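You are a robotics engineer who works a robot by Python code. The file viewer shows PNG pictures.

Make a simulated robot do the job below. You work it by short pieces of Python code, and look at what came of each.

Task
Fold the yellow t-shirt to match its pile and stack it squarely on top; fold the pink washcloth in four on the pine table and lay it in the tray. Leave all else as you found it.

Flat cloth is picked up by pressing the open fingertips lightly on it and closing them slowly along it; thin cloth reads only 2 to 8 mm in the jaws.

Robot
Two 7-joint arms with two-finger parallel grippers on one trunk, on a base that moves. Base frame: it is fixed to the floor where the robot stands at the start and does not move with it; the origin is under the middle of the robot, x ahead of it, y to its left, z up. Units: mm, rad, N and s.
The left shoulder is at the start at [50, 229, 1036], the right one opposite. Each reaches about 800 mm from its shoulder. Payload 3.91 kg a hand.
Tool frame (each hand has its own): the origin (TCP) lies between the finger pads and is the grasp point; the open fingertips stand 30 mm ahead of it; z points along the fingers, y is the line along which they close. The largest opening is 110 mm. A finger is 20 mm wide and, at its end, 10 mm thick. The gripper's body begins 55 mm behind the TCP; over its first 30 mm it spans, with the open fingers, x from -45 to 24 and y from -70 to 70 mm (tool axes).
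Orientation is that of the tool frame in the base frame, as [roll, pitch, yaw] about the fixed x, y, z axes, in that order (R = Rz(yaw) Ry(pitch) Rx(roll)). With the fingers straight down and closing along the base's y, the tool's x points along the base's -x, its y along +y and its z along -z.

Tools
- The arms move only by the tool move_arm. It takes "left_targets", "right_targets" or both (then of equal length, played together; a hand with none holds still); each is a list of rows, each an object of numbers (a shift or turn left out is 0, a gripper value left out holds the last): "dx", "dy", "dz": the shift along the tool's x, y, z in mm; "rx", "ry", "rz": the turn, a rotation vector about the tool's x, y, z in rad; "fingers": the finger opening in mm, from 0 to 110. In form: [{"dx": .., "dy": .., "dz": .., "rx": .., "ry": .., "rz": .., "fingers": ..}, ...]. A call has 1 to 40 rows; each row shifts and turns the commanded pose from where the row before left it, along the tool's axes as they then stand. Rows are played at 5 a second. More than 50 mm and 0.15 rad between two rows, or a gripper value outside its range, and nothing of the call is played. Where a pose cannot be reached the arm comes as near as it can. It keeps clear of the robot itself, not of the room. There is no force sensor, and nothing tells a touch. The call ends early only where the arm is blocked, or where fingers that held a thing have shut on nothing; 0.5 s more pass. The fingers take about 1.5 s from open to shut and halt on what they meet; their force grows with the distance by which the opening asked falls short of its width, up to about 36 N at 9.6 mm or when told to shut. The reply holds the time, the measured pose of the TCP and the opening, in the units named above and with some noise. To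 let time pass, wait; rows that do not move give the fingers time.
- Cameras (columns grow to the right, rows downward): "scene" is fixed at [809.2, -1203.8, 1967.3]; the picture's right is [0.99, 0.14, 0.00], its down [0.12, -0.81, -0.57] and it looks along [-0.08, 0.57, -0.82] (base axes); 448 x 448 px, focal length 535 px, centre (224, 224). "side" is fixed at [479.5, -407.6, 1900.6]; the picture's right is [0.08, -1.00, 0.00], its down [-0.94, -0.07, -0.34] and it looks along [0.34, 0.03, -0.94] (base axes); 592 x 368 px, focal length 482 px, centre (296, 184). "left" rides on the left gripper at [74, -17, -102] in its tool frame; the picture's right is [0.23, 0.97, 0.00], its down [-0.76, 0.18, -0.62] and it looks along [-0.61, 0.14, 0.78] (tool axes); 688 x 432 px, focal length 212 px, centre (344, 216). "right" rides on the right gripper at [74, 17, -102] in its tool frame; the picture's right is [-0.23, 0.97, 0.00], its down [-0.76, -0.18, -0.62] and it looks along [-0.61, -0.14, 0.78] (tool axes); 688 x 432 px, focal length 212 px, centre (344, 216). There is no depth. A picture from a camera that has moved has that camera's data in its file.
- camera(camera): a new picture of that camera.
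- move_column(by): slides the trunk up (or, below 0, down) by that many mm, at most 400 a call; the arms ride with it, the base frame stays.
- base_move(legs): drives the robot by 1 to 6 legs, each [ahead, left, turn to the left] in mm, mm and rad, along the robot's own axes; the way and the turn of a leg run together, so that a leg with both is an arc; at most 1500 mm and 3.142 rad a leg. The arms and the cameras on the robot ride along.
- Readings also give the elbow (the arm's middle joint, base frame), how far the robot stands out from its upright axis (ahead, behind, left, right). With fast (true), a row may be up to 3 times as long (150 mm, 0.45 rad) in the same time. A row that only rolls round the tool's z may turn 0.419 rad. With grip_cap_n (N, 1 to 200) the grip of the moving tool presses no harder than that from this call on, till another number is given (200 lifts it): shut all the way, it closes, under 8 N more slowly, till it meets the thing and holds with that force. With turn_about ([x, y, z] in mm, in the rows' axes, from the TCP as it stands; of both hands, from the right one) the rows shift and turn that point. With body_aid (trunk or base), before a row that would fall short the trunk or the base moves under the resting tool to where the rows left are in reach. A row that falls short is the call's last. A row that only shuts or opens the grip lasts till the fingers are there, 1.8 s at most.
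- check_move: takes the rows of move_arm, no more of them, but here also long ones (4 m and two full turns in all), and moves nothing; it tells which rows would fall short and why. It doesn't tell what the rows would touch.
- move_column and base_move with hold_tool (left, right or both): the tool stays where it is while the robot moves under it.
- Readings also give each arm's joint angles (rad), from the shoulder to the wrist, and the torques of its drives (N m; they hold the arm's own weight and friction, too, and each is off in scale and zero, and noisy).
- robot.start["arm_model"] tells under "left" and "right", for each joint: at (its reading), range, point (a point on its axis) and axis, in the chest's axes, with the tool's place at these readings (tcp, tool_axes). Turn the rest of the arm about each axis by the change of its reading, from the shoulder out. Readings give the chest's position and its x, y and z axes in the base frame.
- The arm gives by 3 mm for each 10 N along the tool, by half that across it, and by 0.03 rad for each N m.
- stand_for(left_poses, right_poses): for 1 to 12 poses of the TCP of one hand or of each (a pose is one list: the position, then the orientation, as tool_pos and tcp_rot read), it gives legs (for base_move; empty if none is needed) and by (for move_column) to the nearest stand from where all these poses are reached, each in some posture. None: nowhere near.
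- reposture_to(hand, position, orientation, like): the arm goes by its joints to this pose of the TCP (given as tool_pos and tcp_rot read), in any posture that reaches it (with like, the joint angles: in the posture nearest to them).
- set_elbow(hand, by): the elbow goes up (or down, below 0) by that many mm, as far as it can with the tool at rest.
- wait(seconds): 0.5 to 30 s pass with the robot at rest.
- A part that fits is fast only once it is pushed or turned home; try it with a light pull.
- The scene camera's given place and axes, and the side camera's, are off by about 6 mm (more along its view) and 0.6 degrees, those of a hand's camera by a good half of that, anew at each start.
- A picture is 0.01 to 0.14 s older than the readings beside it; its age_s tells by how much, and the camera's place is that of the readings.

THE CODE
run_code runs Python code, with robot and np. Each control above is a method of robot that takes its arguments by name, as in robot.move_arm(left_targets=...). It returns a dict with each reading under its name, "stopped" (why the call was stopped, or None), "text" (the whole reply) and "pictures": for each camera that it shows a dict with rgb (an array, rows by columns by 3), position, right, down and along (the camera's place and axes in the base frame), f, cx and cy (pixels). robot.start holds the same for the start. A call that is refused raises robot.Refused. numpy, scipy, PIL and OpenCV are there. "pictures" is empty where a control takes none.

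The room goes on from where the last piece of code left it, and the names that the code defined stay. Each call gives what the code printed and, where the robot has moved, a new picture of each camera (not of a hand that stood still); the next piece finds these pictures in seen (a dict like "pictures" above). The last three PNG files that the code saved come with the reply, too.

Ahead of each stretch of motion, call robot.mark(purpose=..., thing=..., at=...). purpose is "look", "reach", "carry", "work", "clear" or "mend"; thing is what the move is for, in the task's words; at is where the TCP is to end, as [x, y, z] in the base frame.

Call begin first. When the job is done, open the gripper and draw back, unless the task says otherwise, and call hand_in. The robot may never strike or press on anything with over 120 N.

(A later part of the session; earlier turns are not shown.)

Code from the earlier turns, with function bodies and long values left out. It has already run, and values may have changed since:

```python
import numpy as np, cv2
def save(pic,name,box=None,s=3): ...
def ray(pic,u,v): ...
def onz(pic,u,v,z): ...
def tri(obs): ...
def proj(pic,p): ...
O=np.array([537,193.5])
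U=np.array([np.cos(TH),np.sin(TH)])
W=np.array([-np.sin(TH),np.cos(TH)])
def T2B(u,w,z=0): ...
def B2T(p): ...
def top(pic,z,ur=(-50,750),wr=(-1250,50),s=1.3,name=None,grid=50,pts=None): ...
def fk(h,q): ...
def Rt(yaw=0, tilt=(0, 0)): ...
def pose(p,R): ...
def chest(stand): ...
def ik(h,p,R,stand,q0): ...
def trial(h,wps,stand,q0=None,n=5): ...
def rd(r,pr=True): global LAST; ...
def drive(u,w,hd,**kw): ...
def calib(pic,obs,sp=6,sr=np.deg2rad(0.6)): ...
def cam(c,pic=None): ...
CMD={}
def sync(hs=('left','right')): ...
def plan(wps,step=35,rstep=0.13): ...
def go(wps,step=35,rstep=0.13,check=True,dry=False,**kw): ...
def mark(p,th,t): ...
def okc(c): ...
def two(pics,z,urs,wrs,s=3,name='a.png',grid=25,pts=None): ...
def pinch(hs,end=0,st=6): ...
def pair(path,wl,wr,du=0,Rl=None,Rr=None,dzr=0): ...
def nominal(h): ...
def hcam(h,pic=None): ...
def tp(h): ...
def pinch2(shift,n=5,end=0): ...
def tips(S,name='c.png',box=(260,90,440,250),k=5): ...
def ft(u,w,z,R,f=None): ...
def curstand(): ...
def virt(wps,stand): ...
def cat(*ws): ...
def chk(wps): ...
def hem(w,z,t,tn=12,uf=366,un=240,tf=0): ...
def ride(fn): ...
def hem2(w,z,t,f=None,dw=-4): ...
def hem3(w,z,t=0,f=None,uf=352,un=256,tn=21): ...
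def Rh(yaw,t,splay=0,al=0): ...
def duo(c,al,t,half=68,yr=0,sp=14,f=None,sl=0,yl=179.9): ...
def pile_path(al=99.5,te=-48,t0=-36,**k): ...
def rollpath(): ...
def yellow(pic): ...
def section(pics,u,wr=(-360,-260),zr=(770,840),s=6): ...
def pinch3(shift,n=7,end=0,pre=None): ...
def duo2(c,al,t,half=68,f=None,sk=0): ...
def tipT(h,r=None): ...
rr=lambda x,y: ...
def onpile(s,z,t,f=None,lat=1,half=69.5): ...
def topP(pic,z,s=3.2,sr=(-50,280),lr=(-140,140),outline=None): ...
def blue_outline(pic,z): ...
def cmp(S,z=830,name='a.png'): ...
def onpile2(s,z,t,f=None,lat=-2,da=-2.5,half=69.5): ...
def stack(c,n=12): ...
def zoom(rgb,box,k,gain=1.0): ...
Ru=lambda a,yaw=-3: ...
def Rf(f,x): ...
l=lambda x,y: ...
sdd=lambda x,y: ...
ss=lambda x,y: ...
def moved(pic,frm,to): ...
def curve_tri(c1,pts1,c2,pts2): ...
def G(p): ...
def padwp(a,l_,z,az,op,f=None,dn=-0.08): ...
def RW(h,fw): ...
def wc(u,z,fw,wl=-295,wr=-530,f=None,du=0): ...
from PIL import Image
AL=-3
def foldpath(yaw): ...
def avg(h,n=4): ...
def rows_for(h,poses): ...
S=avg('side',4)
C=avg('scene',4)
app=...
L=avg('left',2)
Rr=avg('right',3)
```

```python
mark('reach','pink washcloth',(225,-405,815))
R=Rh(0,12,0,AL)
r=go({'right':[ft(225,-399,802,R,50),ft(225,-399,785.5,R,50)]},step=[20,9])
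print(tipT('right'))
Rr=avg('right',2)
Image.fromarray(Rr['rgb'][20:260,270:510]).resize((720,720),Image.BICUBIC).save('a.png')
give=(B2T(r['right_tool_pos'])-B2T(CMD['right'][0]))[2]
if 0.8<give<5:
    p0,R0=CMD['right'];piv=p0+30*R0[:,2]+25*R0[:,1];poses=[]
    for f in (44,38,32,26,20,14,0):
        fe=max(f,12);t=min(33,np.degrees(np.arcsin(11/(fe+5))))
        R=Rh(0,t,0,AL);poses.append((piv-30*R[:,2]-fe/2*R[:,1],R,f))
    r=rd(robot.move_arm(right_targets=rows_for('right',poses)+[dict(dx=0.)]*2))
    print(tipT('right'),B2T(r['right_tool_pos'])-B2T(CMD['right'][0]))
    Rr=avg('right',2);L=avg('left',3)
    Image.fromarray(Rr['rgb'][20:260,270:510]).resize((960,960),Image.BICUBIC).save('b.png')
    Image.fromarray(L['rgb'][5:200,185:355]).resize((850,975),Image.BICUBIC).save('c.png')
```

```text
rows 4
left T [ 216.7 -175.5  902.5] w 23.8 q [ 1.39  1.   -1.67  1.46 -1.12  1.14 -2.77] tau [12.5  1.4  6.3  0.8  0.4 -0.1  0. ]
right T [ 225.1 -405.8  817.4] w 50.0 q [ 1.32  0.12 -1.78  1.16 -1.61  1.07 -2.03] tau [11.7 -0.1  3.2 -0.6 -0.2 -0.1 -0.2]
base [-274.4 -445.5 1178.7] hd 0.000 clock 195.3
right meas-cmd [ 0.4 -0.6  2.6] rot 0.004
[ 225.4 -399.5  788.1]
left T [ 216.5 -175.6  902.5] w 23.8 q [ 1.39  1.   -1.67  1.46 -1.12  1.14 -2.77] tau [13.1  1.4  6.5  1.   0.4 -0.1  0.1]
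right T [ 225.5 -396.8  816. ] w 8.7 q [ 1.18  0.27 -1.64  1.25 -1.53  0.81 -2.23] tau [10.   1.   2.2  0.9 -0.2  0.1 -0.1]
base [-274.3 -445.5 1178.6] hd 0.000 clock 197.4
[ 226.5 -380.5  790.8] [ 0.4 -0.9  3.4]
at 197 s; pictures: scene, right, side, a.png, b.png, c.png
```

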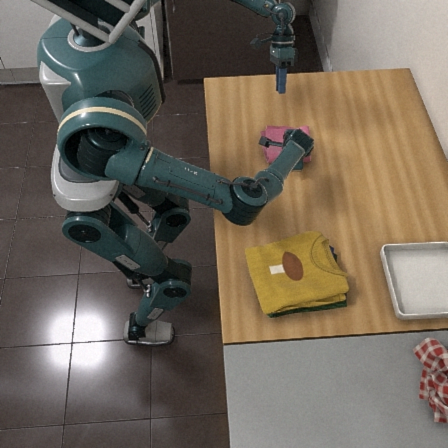

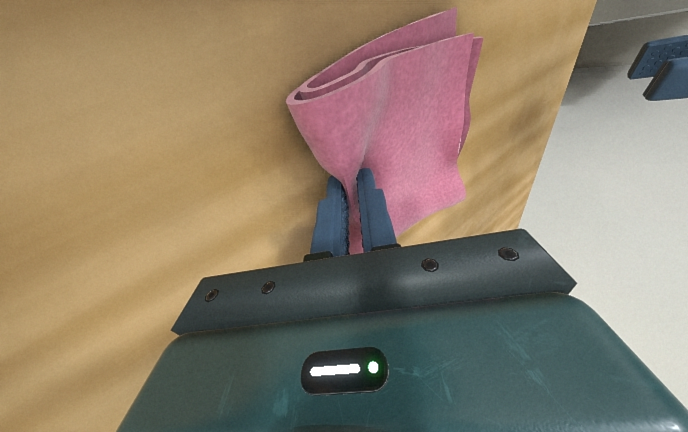

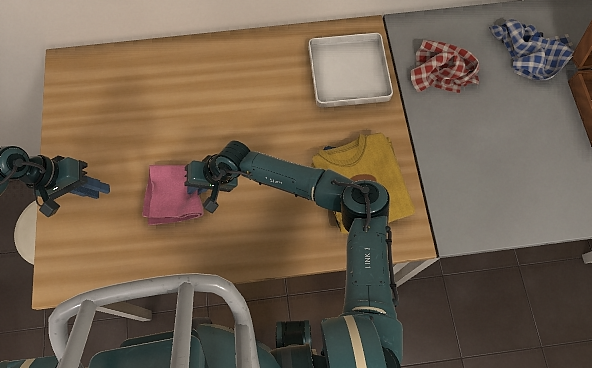

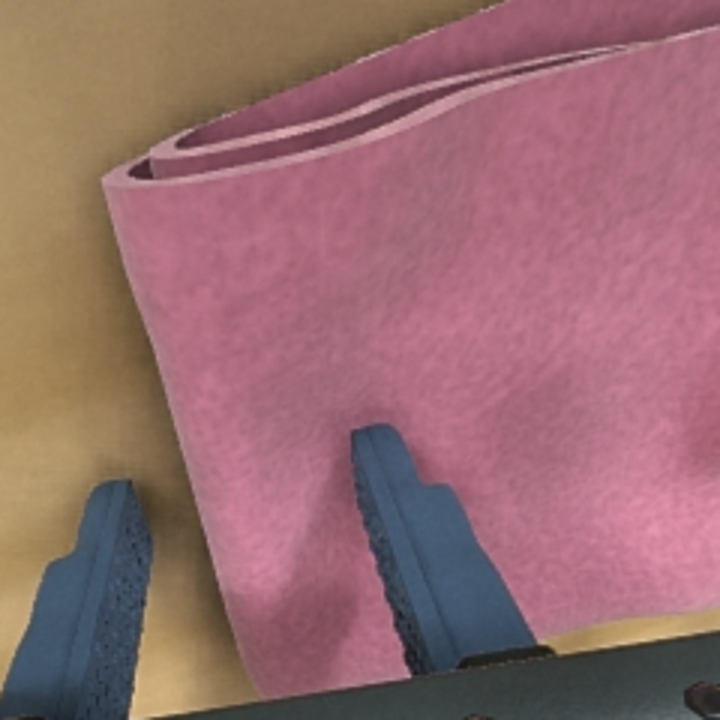

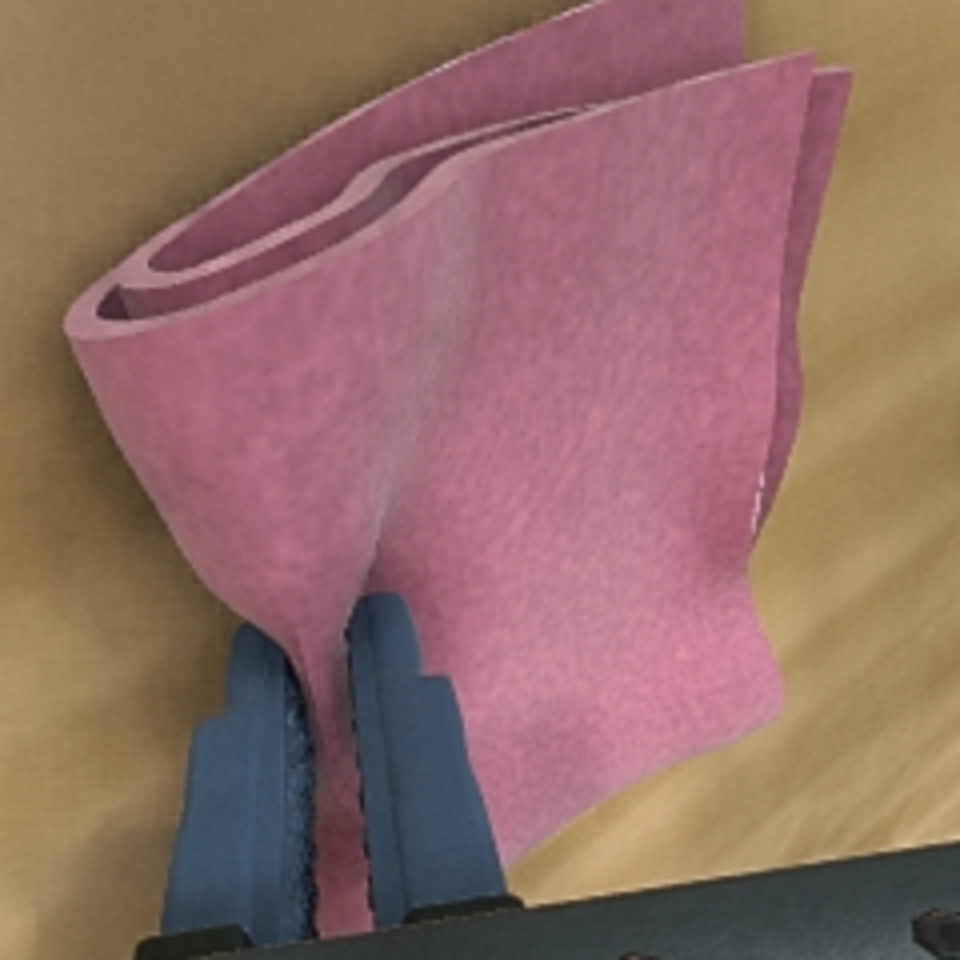

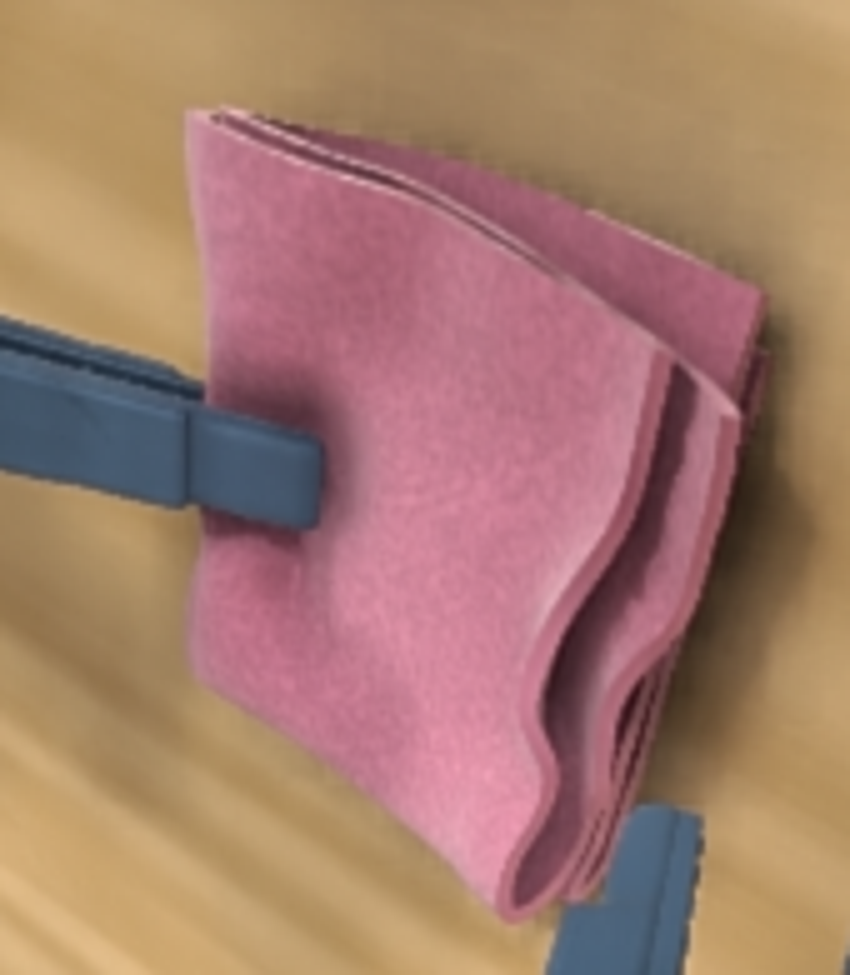

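```python
mark('carry','pink washcloth',(490,-803,957))
wp={'right':[ft(227,-376,820,Rh(0,38,0,AL)),ft(240,-372,885,Rh(0,48,0,-8)),ft(300,-430,935,Rh(0,52,0,-28)),ft(420,-620,948,Rh(0,54,0,-62)),ft(515,-803,940,Rh(0,55,0,-90.5))]}
r=go(wp,step=[15,25,35,42,40],rstep=0.11)
print(tipT('right'))
Rr=avg('right',3);S=avg('side',3);C=avg('scene',3);L=avg('left',3)
print(B2T(Rr['position']))
Image.fromarray(S['rgb'][0:150,270:430]).resize((960,900),Image.BICUBIC).save('a.png')
top(Rr,811,ur=(380,700),wr=(-980,-660),s=3,grid=20,name='b.png');
```

```text
rows 19
left T [ 216.9 -175.6  902.4] w 23.8 q [ 1.39  1.   -1.67  1.46 -1.12  1.14 -2.77] tau [12.8  1.6  6.5  0.8  0.4 -0.1  0. ]
right T [ 489.8 -804.   958.5] w 8.2 q [ 1.31  0.58 -1.41  0.73 -2.02  0.49 -1.22] tau [16.1  2.8  4.1 -0.3  0.  -0.5  0.1]
base [-274.4 -445.5 1180.1] hd 0.000 clock 201.7
right meas-cmd [-0.6 -1.2  1.3] rot 0.003
[ 514.4 -804.2  941.3]
[ 415.4 -728.  1025.3]
at 203 s; pictures: scene, right, side, a.png, b.png
```

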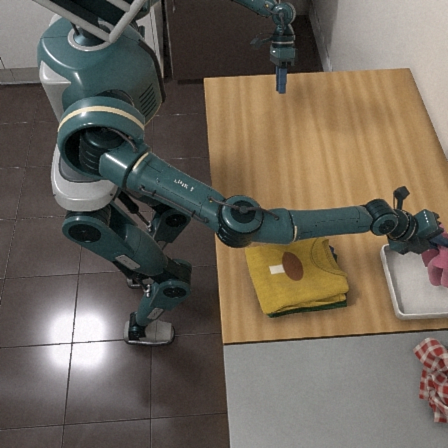

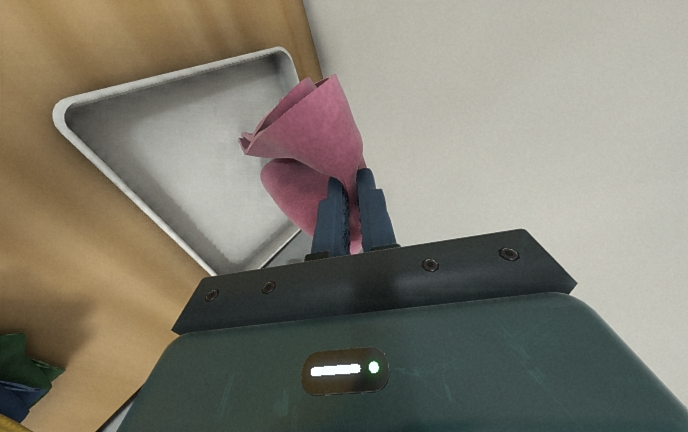

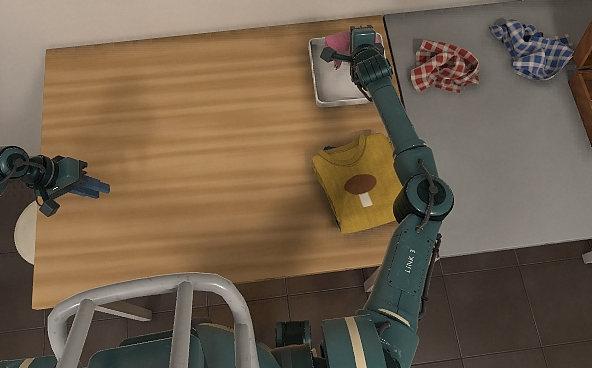

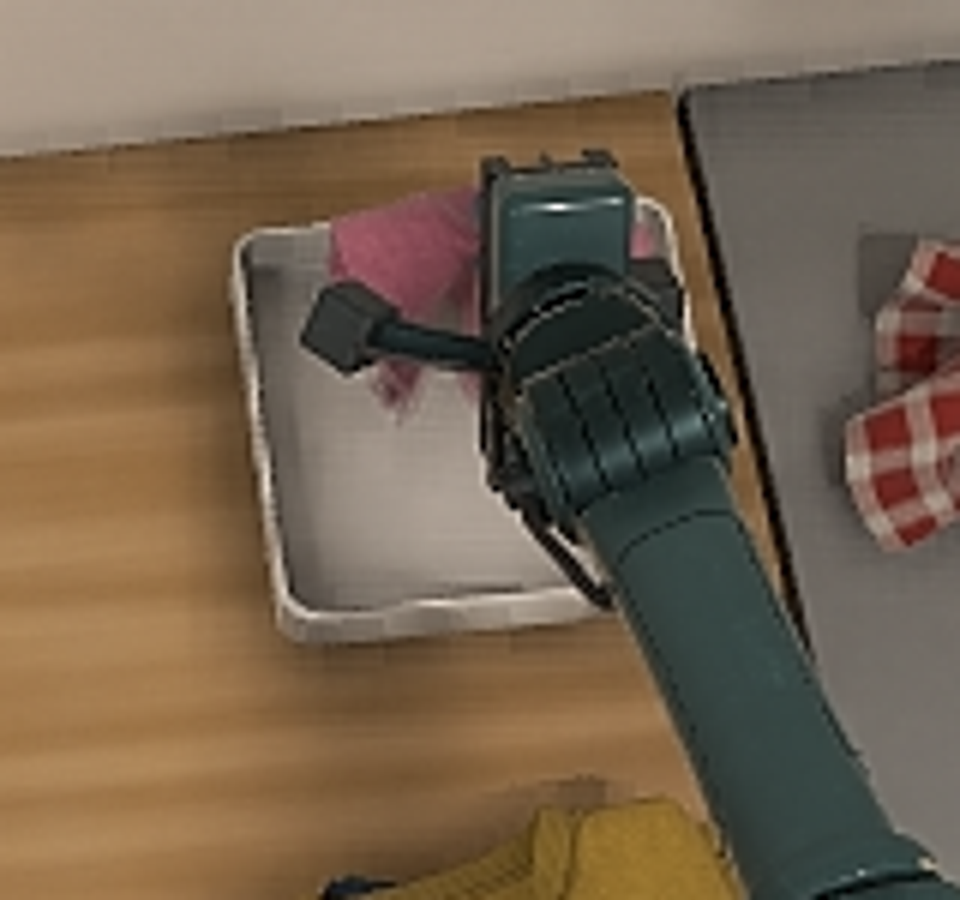

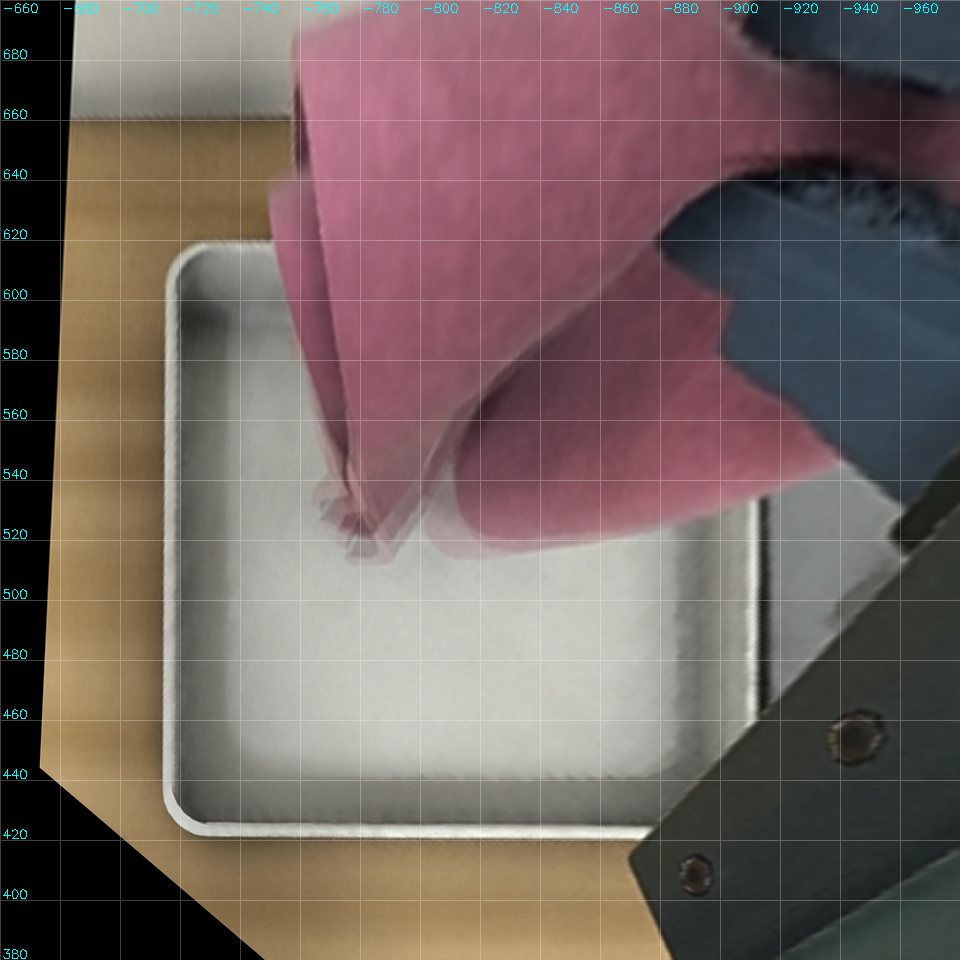

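```python
Rr=avg('right',3);S=avg('side',3);C=avg('scene',3);L=avg('left',3)
a=np.array(Image.fromarray(Rr['rgb'][60:260,220:400]).resize((810,900),Image.BICUBIC))
b=np.array(Image.fromarray(C['rgb'][210:300,398:448]).resize((500,900),Image.BICUBIC))
Image.fromarray(np.hstack([a,b])).save('a.png')
Image.fromarray(L['rgb']).resize((1376,864),Image.BICUBIC).save('b.png')
Image.fromarray(S['rgb'][15:95,310:390]).resize((880,880),Image.BICUBIC).save('c.png')
```

```text
at 204 s; pictures: a.png, b.png, c.png
```

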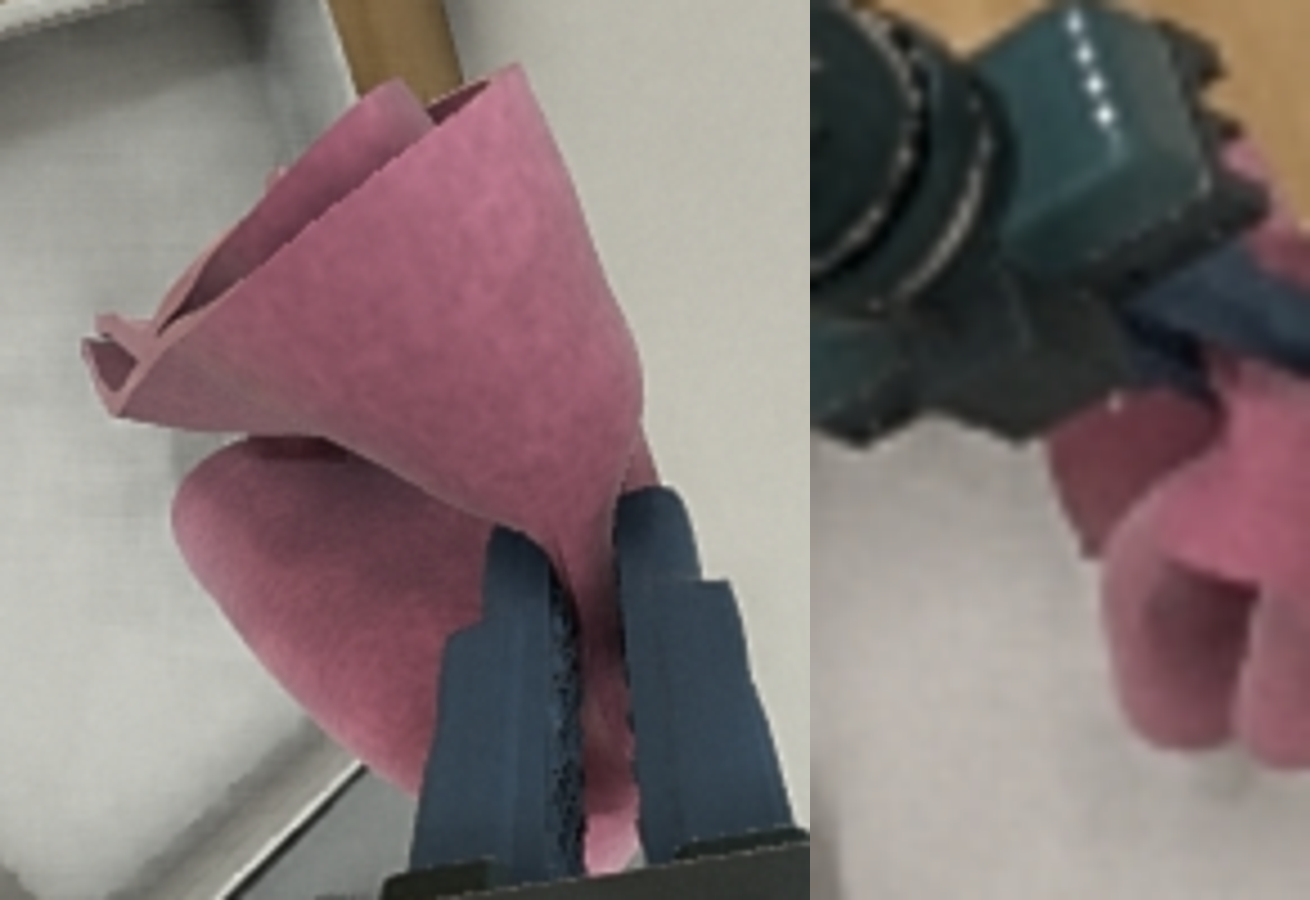

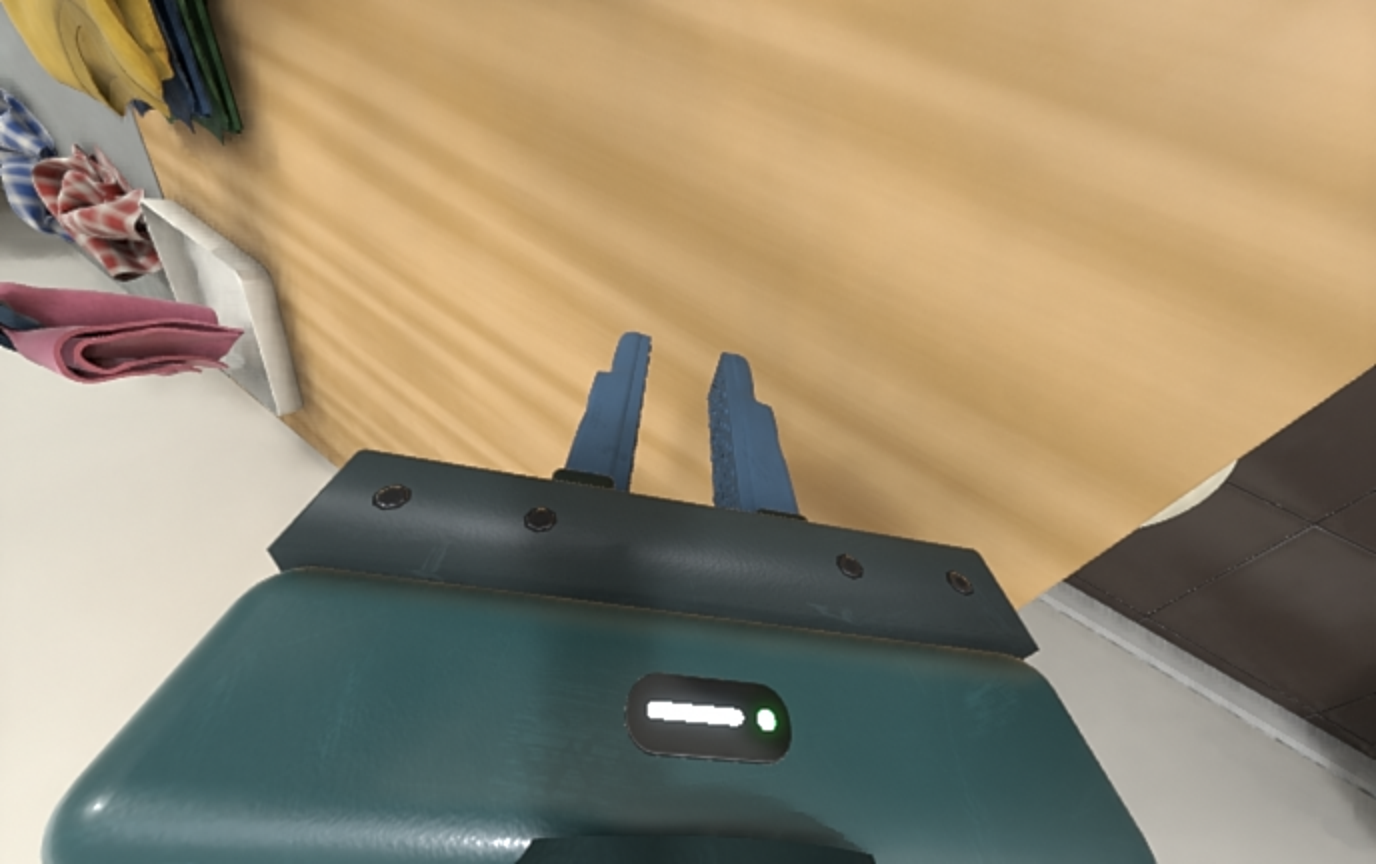

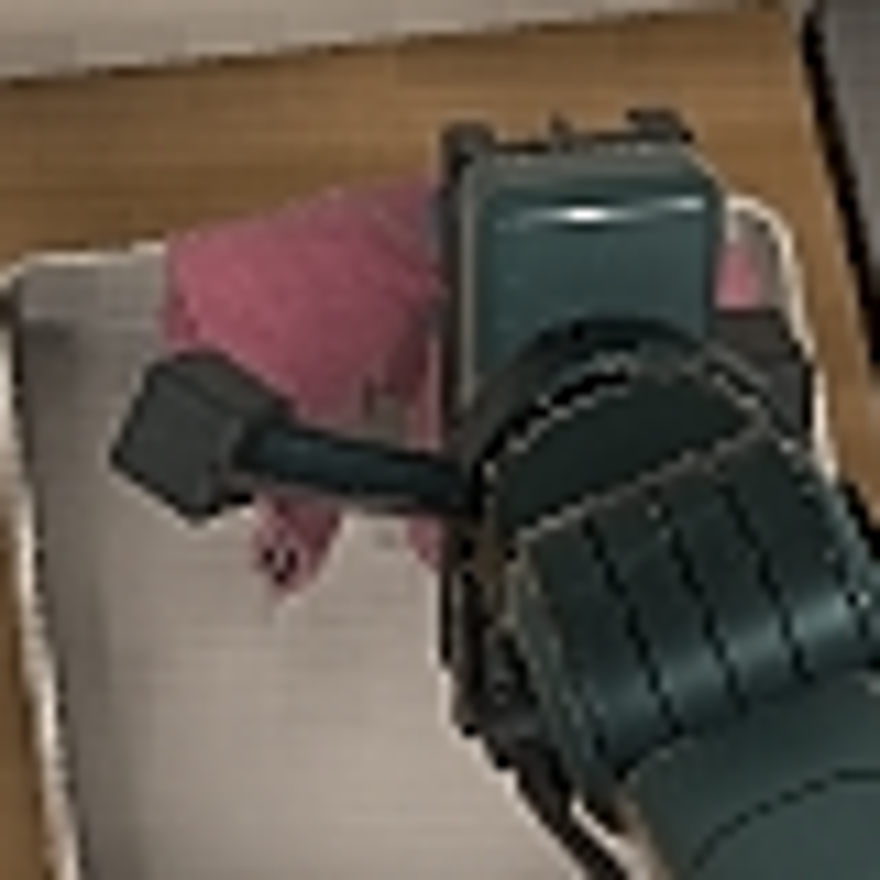

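```python
def vert(pic,w,ur,zr,s=3,grid=20):
    us=np.arange(ur[1],ur[0],-1/s);zs=np.arange(zr[1],zr[0],-1/s)
    ZZ,UU=np.meshgrid(zs,us,indexing='ij')
    p=np.stack([O[0]+U[0]*UU+W[0]*w,O[1]+U[1]*UU+W[1]*w,ZZ],-1)
    uv=proj(pic,p).astype(np.float32)
    im=cv2.remap(np.ascontiguousarray(pic['rgb']).astype(np.uint8),uv[...,0]-0.5,uv[...,1]-0.5,cv2.INTER_CUBIC)
    ov=im.copy()
    for u in range(int(np.ceil(ur[0]/grid))*grid,int(ur[1])+1,grid):
        x=int(round((ur[1]-u)*s));cv2.line(ov,(x,0),(x,im.shape[0]),(255,255,255),1)
    for z in range(int(np.ceil(zr[0]/grid))*grid,int(zr[1])+1,grid):
        y=int(round((zr[1]-z)*s));cv2.line(ov,(0,y),(im.shape[1],y),(255,255,255),1)
    im=cv2.addWeighted(im,0.75,ov,0.25,0)
    for u in range(int(np.ceil(ur[0]/grid))*grid,int(ur[1])+1,grid): cv2.putText(im,str(u),(int((ur[1]-u)*s)+2,12),0,0.42,(255,0,0),1)
    for z in range(int(np.ceil(zr[0]/grid))*grid,int(zr[1])+1,grid): cv2.putText(im,str(z),(2,int((zr[1]-z)*s)-2),0,0.42,(255,0,0),1)
    return im
L=avg('left',5)
Image.fromarray(vert(L,-770,(400,660),(740,980),s=4)).save('a.png')
Image.fromarray(L['rgb'][90:220,0:160]).resize((1280,1040),Image.BICUBIC).save('b.png')
for nm,obs in dict(corner=[(Rr,220+100/4.5,60+370/4.5),(S,310+280/11,15+575/11),(L,121,166)],foldend=[(Rr,220+515/4.5,60+68/4.5),(S,310+168/11,15+240/11),(L,32,178)]).items():
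    p,e=tri(obs);print(nm,B2T(p),e)
    p,e=tri(obs[:2]);print(nm,B2T(p),e)
```

```text
corner [ 522. -772.  801.] [8.6, 8.4, 0.4]
corner [ 504.9 -765.8  832. ] [8.2, 8.2]
foldend [ 506.4 -735.2  944.1] [7.9, 9.8, 13.3]
foldend [ 511.3 -732.9  948.2] [5.9, 5.9]
at 204 s; pictures: a.png, b.png
```

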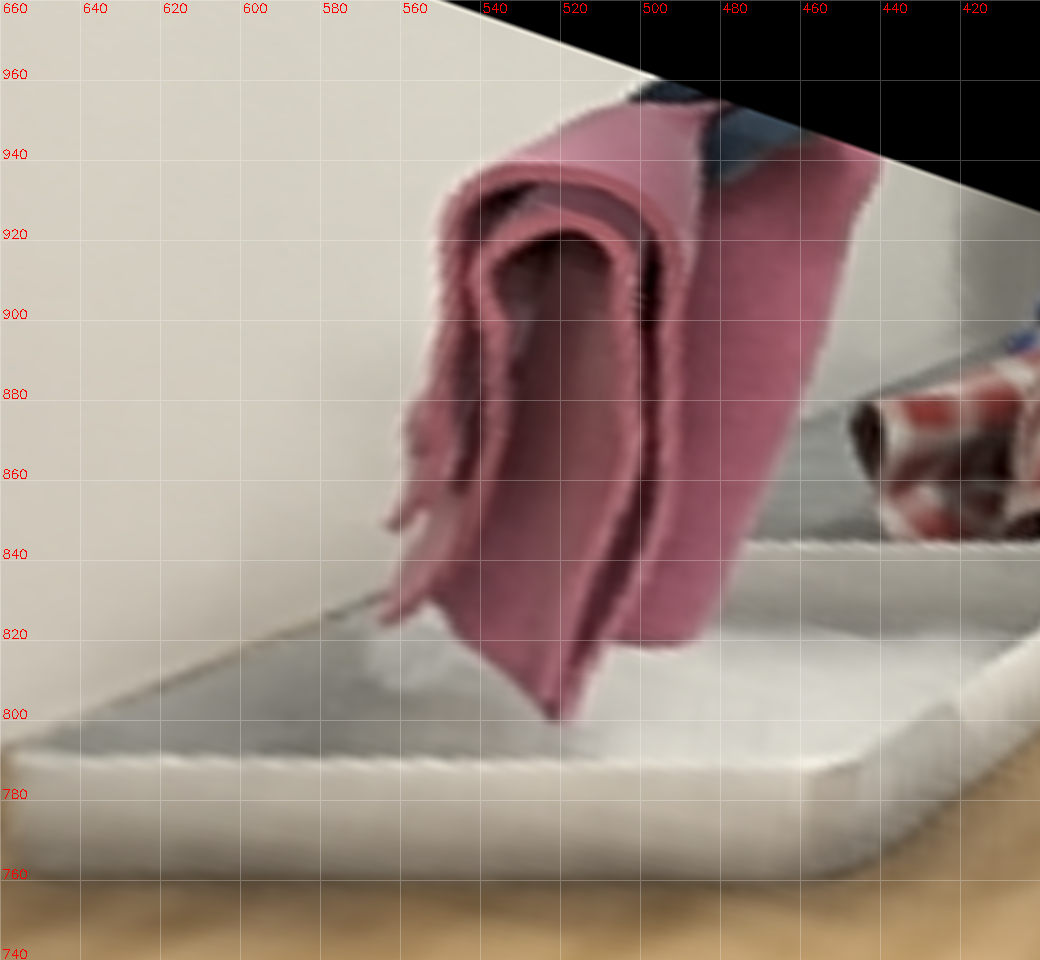

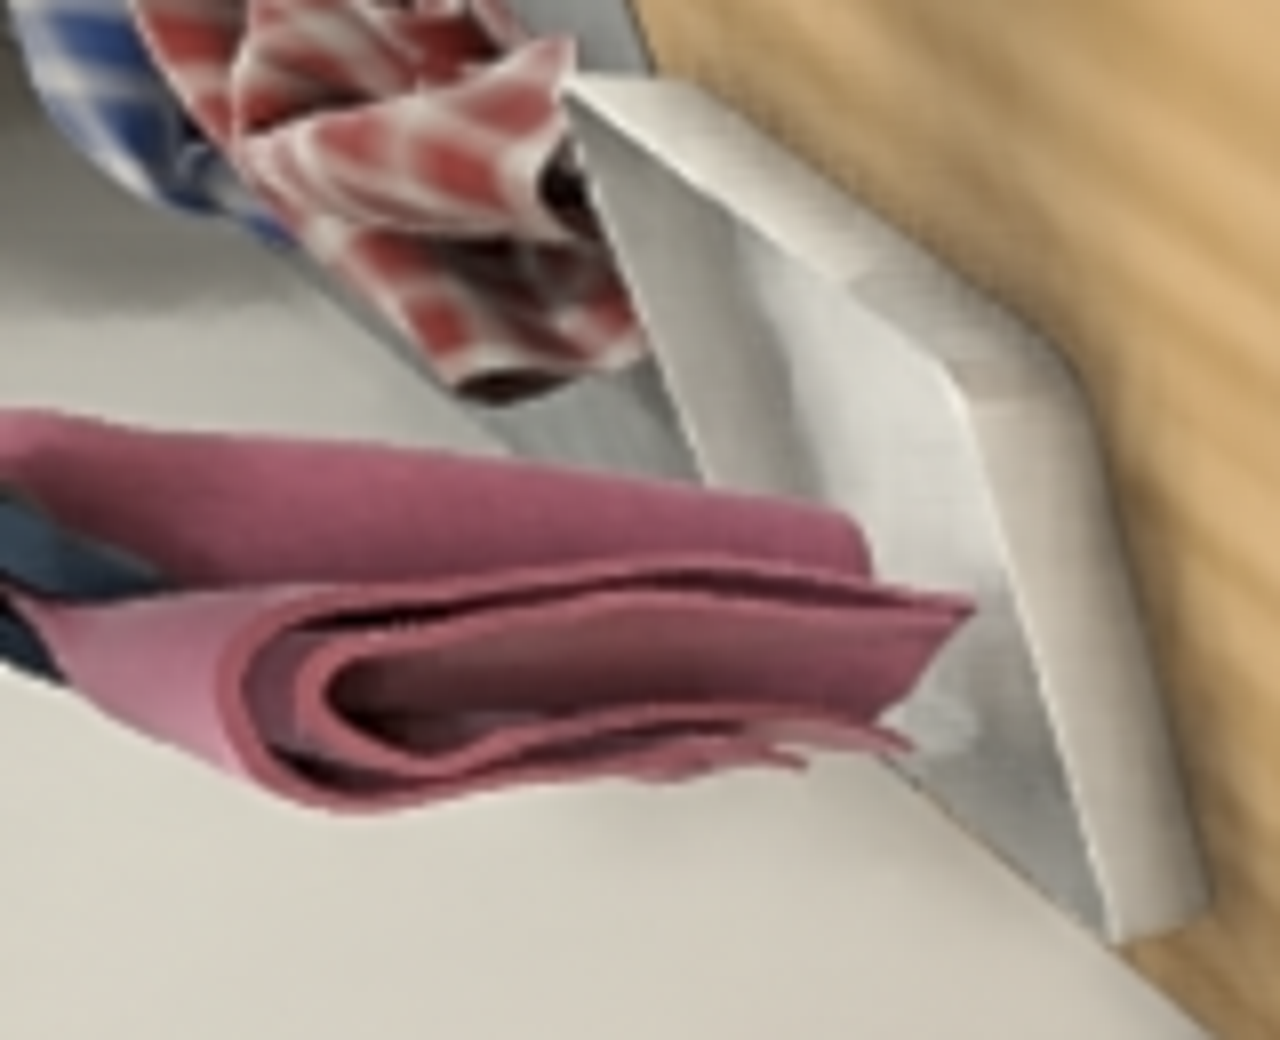

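```python
mark('carry','pink washcloth',(550,-804,958))
r=ride(lambda: drive(-214,-449,0))
print(r['stopped'],tipT('right'))
def TR(t): return Rh(0,t,0,-90.3)
lay=[ft(588,-811,928,TR(55)),ft(566,-811,907,TR(53)),ft(532,-811,874,TR(48)),ft(500,-811,838,TR(42)),ft(474,-811,808,TR(36))]
chk({'right':lay})
Rr=avg('right',3);S=avg('side',3);L=avg('left',4)
Image.fromarray(vert(L,-770,(420,700),(740,980),s=3.5)).save('a.png')
top(Rr,817,ur=(380,700),wr=(-980,-660),s=3,grid=20,name='b.png');
```

```text
leg [60.39505272179757, -3.616706825464168, -0.003880365610614722]
left T [ 278.8 -181.8  901.8] w 23.8 q [ 1.39  1.   -1.67  1.46 -1.12  1.14 -2.77] tau [13.1  2.   6.5  1.2  0.5 -0.1  0. ]
right T [ 547.9 -811.4  958. ] w 8.2 q [ 1.31  0.58 -1.41  0.74 -2.02  0.49 -1.22] tau [16.   3.4  4.  -0.3 -0.1 -0.7 -0. ]
base [-214.1 -449.3 1180.1] hd 0.001 clock 205.7
left meas-cmd [ 1.3 -0.5  0.8]
right meas-cmd [-1.2 -1.   0.8]
None [ 572.4 -811.8  940.8]
every row is in reach
at 207 s; pictures: scene, right, left, side, a.png, b.png
```

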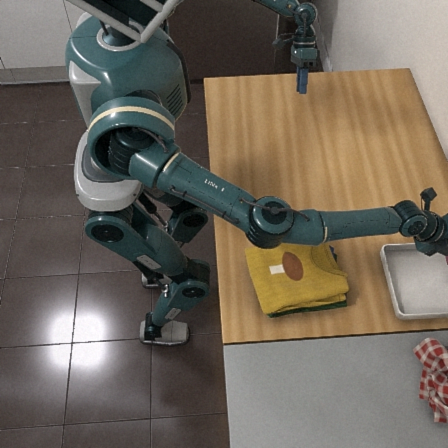

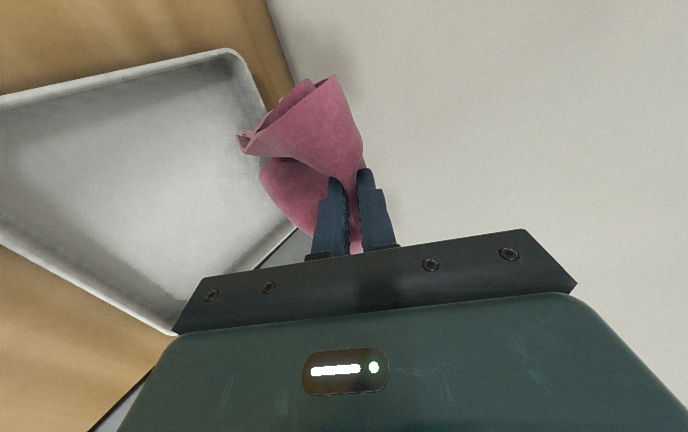

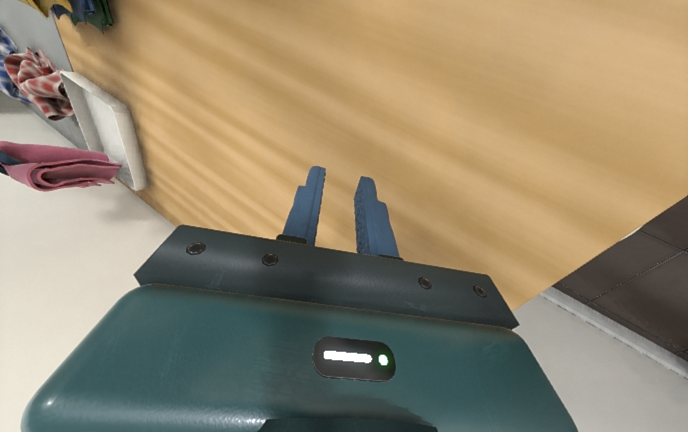

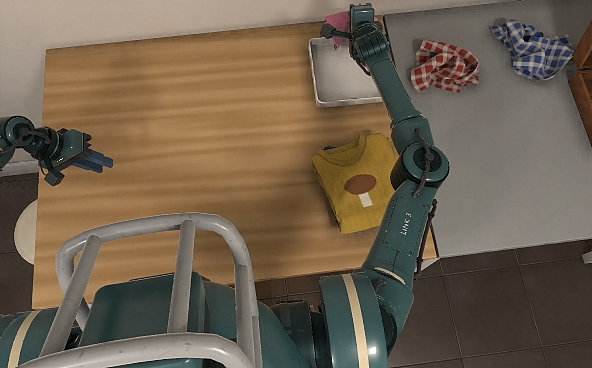

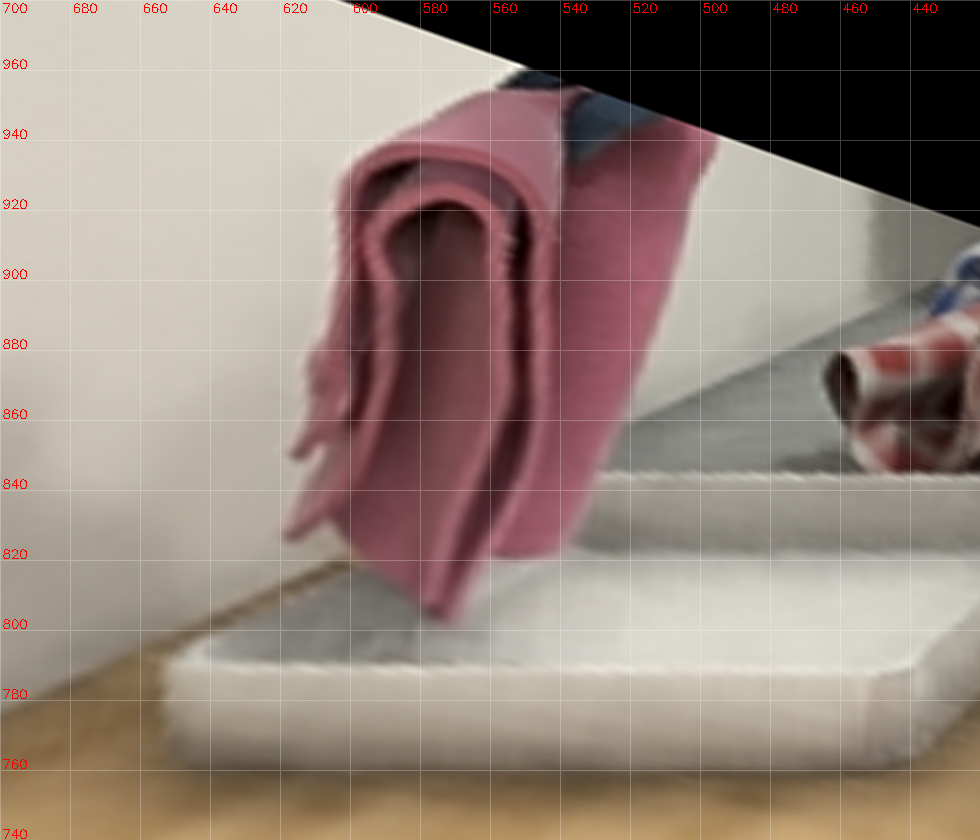

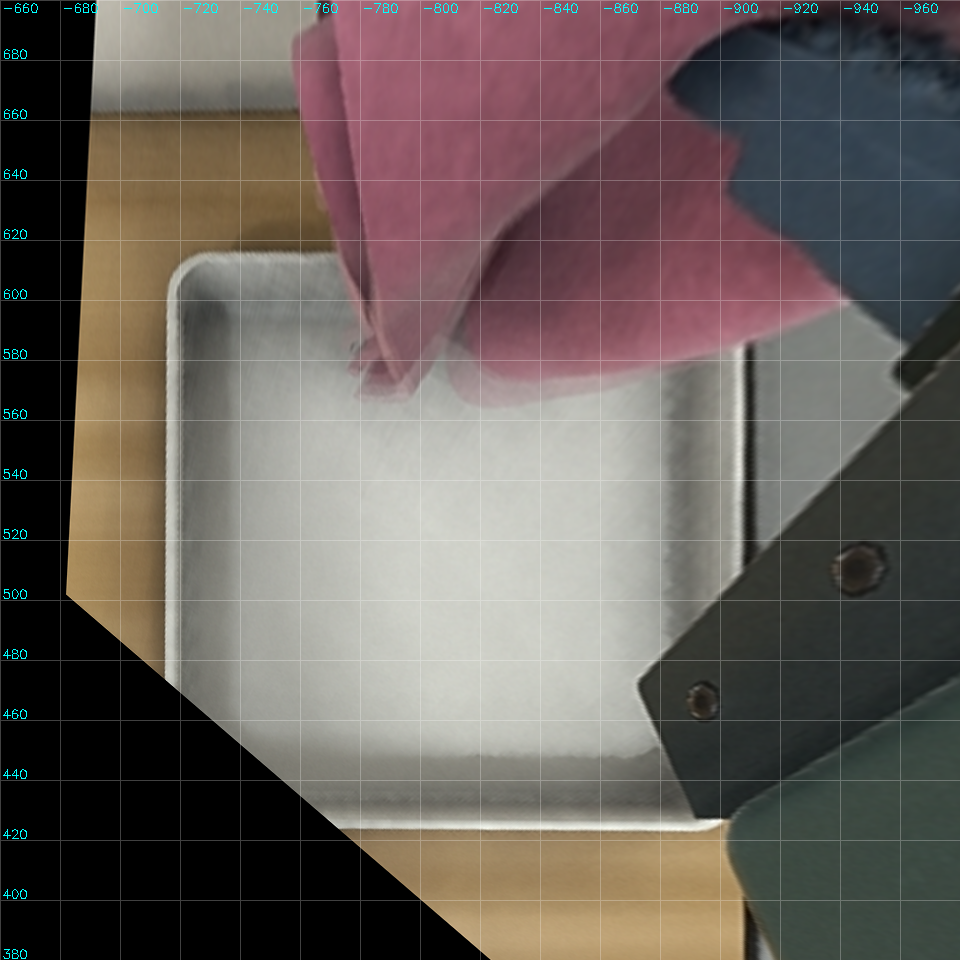

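```python
mark('carry','pink washcloth',(456,-813,830))
r=go({'right':[ft(588,-813,930,TR(55)),ft(582,-813,917,TR(55)),ft(560,-813,900,TR(53)),ft(535,-813,877,TR(49))]},step=12)
print(tipT('right'))
Rr=avg('right',2);S=avg('side',3);L=avg('left',4)
Image.fromarray(vert(L,-770,(420,700),(740,980),s=3.5)).save('a.png')
Image.fromarray(Rr['rgb'][0:280,150:450]).resize((1050,980),Image.BICUBIC).save('b.png')
```

```text
rows 8
left T [ 278.9 -181.8  901.9] w 23.8 q [ 1.39  1.   -1.67  1.46 -1.12  1.14 -2.77] tau [13.2  1.6  6.4  1.3  0.4 -0.1  0.1]
right T [ 511.3 -814.2  897.5] w 8.0 q [ 1.23  0.65 -1.44  0.86 -2.05  0.51 -1.14] tau [15.   3.1  4.4 -0.6 -0.1 -0.4 -0. ]
base [-213.7 -449.3 1180.1] hd 0.001 clock 209.4
right meas-cmd [-1.  -1.3  0.8] rot 0.004
[ 534.  -814.4  877.8]
at 209 s; pictures: scene, right, side, a.png, b.png
```

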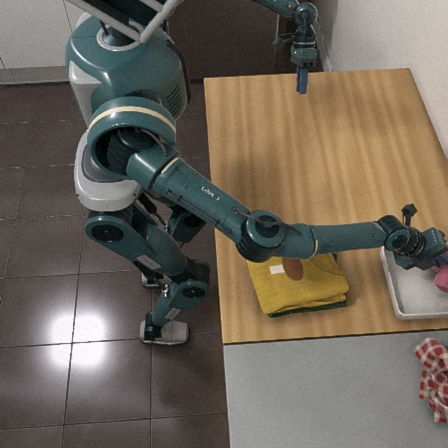

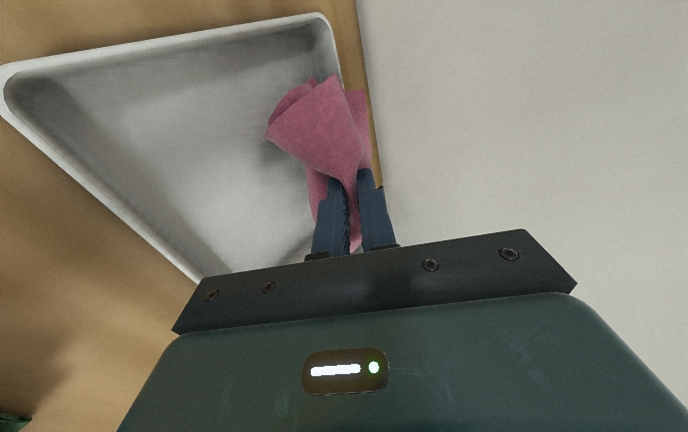

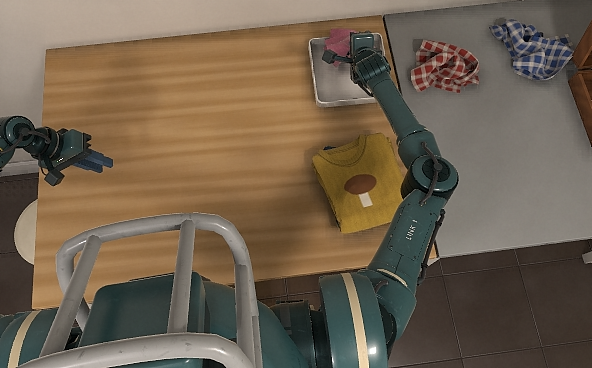

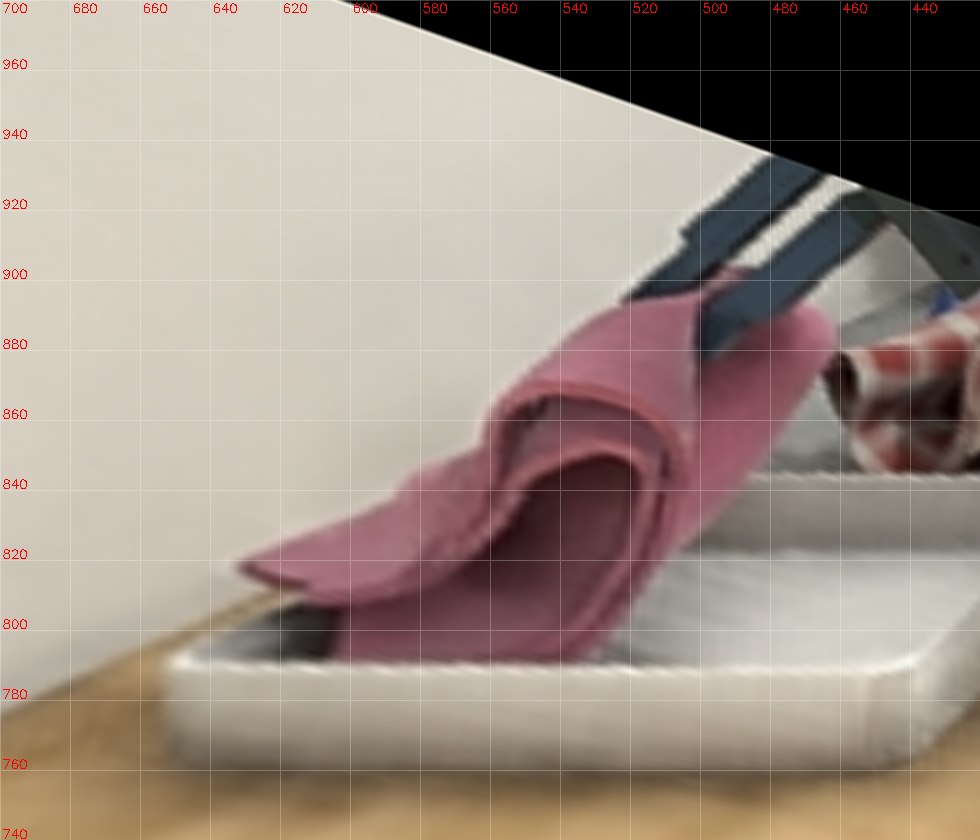

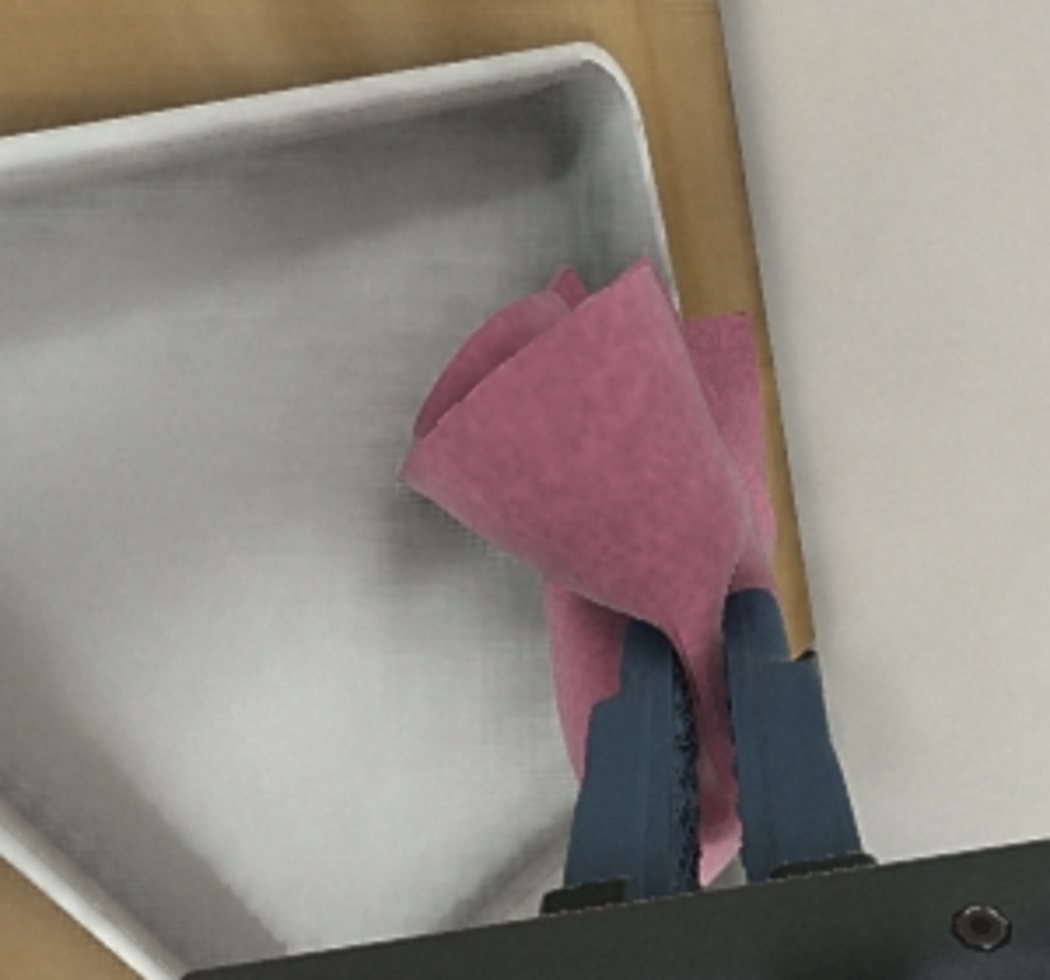

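```python
r=go({'right':[ft(503,-813,846,TR(43)),ft(476,-813,822,TR(38)),ft(468,-813,811,TR(36))]},step=14)
print(tipT('right'))
Rr=avg('right',2);S=avg('side',3);L=avg('left',4);C=avg('scene',3)
Image.fromarray(vert(L,-770,(380,680),(740,940),s=3.5)).save('a.png')
top(Rr,805,ur=(380,680),wr=(-960,-660),s=3,grid=20,name='b.png');
two([S,C],805,[(380,660)]*2,[(-940,-660)]*2,s=2.6,name='c.png',grid=20)
```

```text
rows 7
left T [ 278.9 -181.7  901.9] w 23.8 q [ 1.39  1.   -1.67  1.46 -1.12  1.14 -2.77] tau [13.1  1.5  6.4  1.1  0.5 -0.1  0. ]
right T [ 449.  -813.4  836.7] w 8.0 q [ 1.16  0.74 -1.48  1.01 -2.    0.67 -1.12] tau [12.9  4.4  4.5 -0.1 -0.3 -0.1 -0.1]
base [-213.7 -449.3 1180.1] hd 0.001 clock 211.3
right meas-cmd [-1.4 -0.5  1.4] rot 0.004
[ 466.5 -813.4  812.4]
at 211 s; pictures: scene, right, side, a.png, b.png, c.png
```

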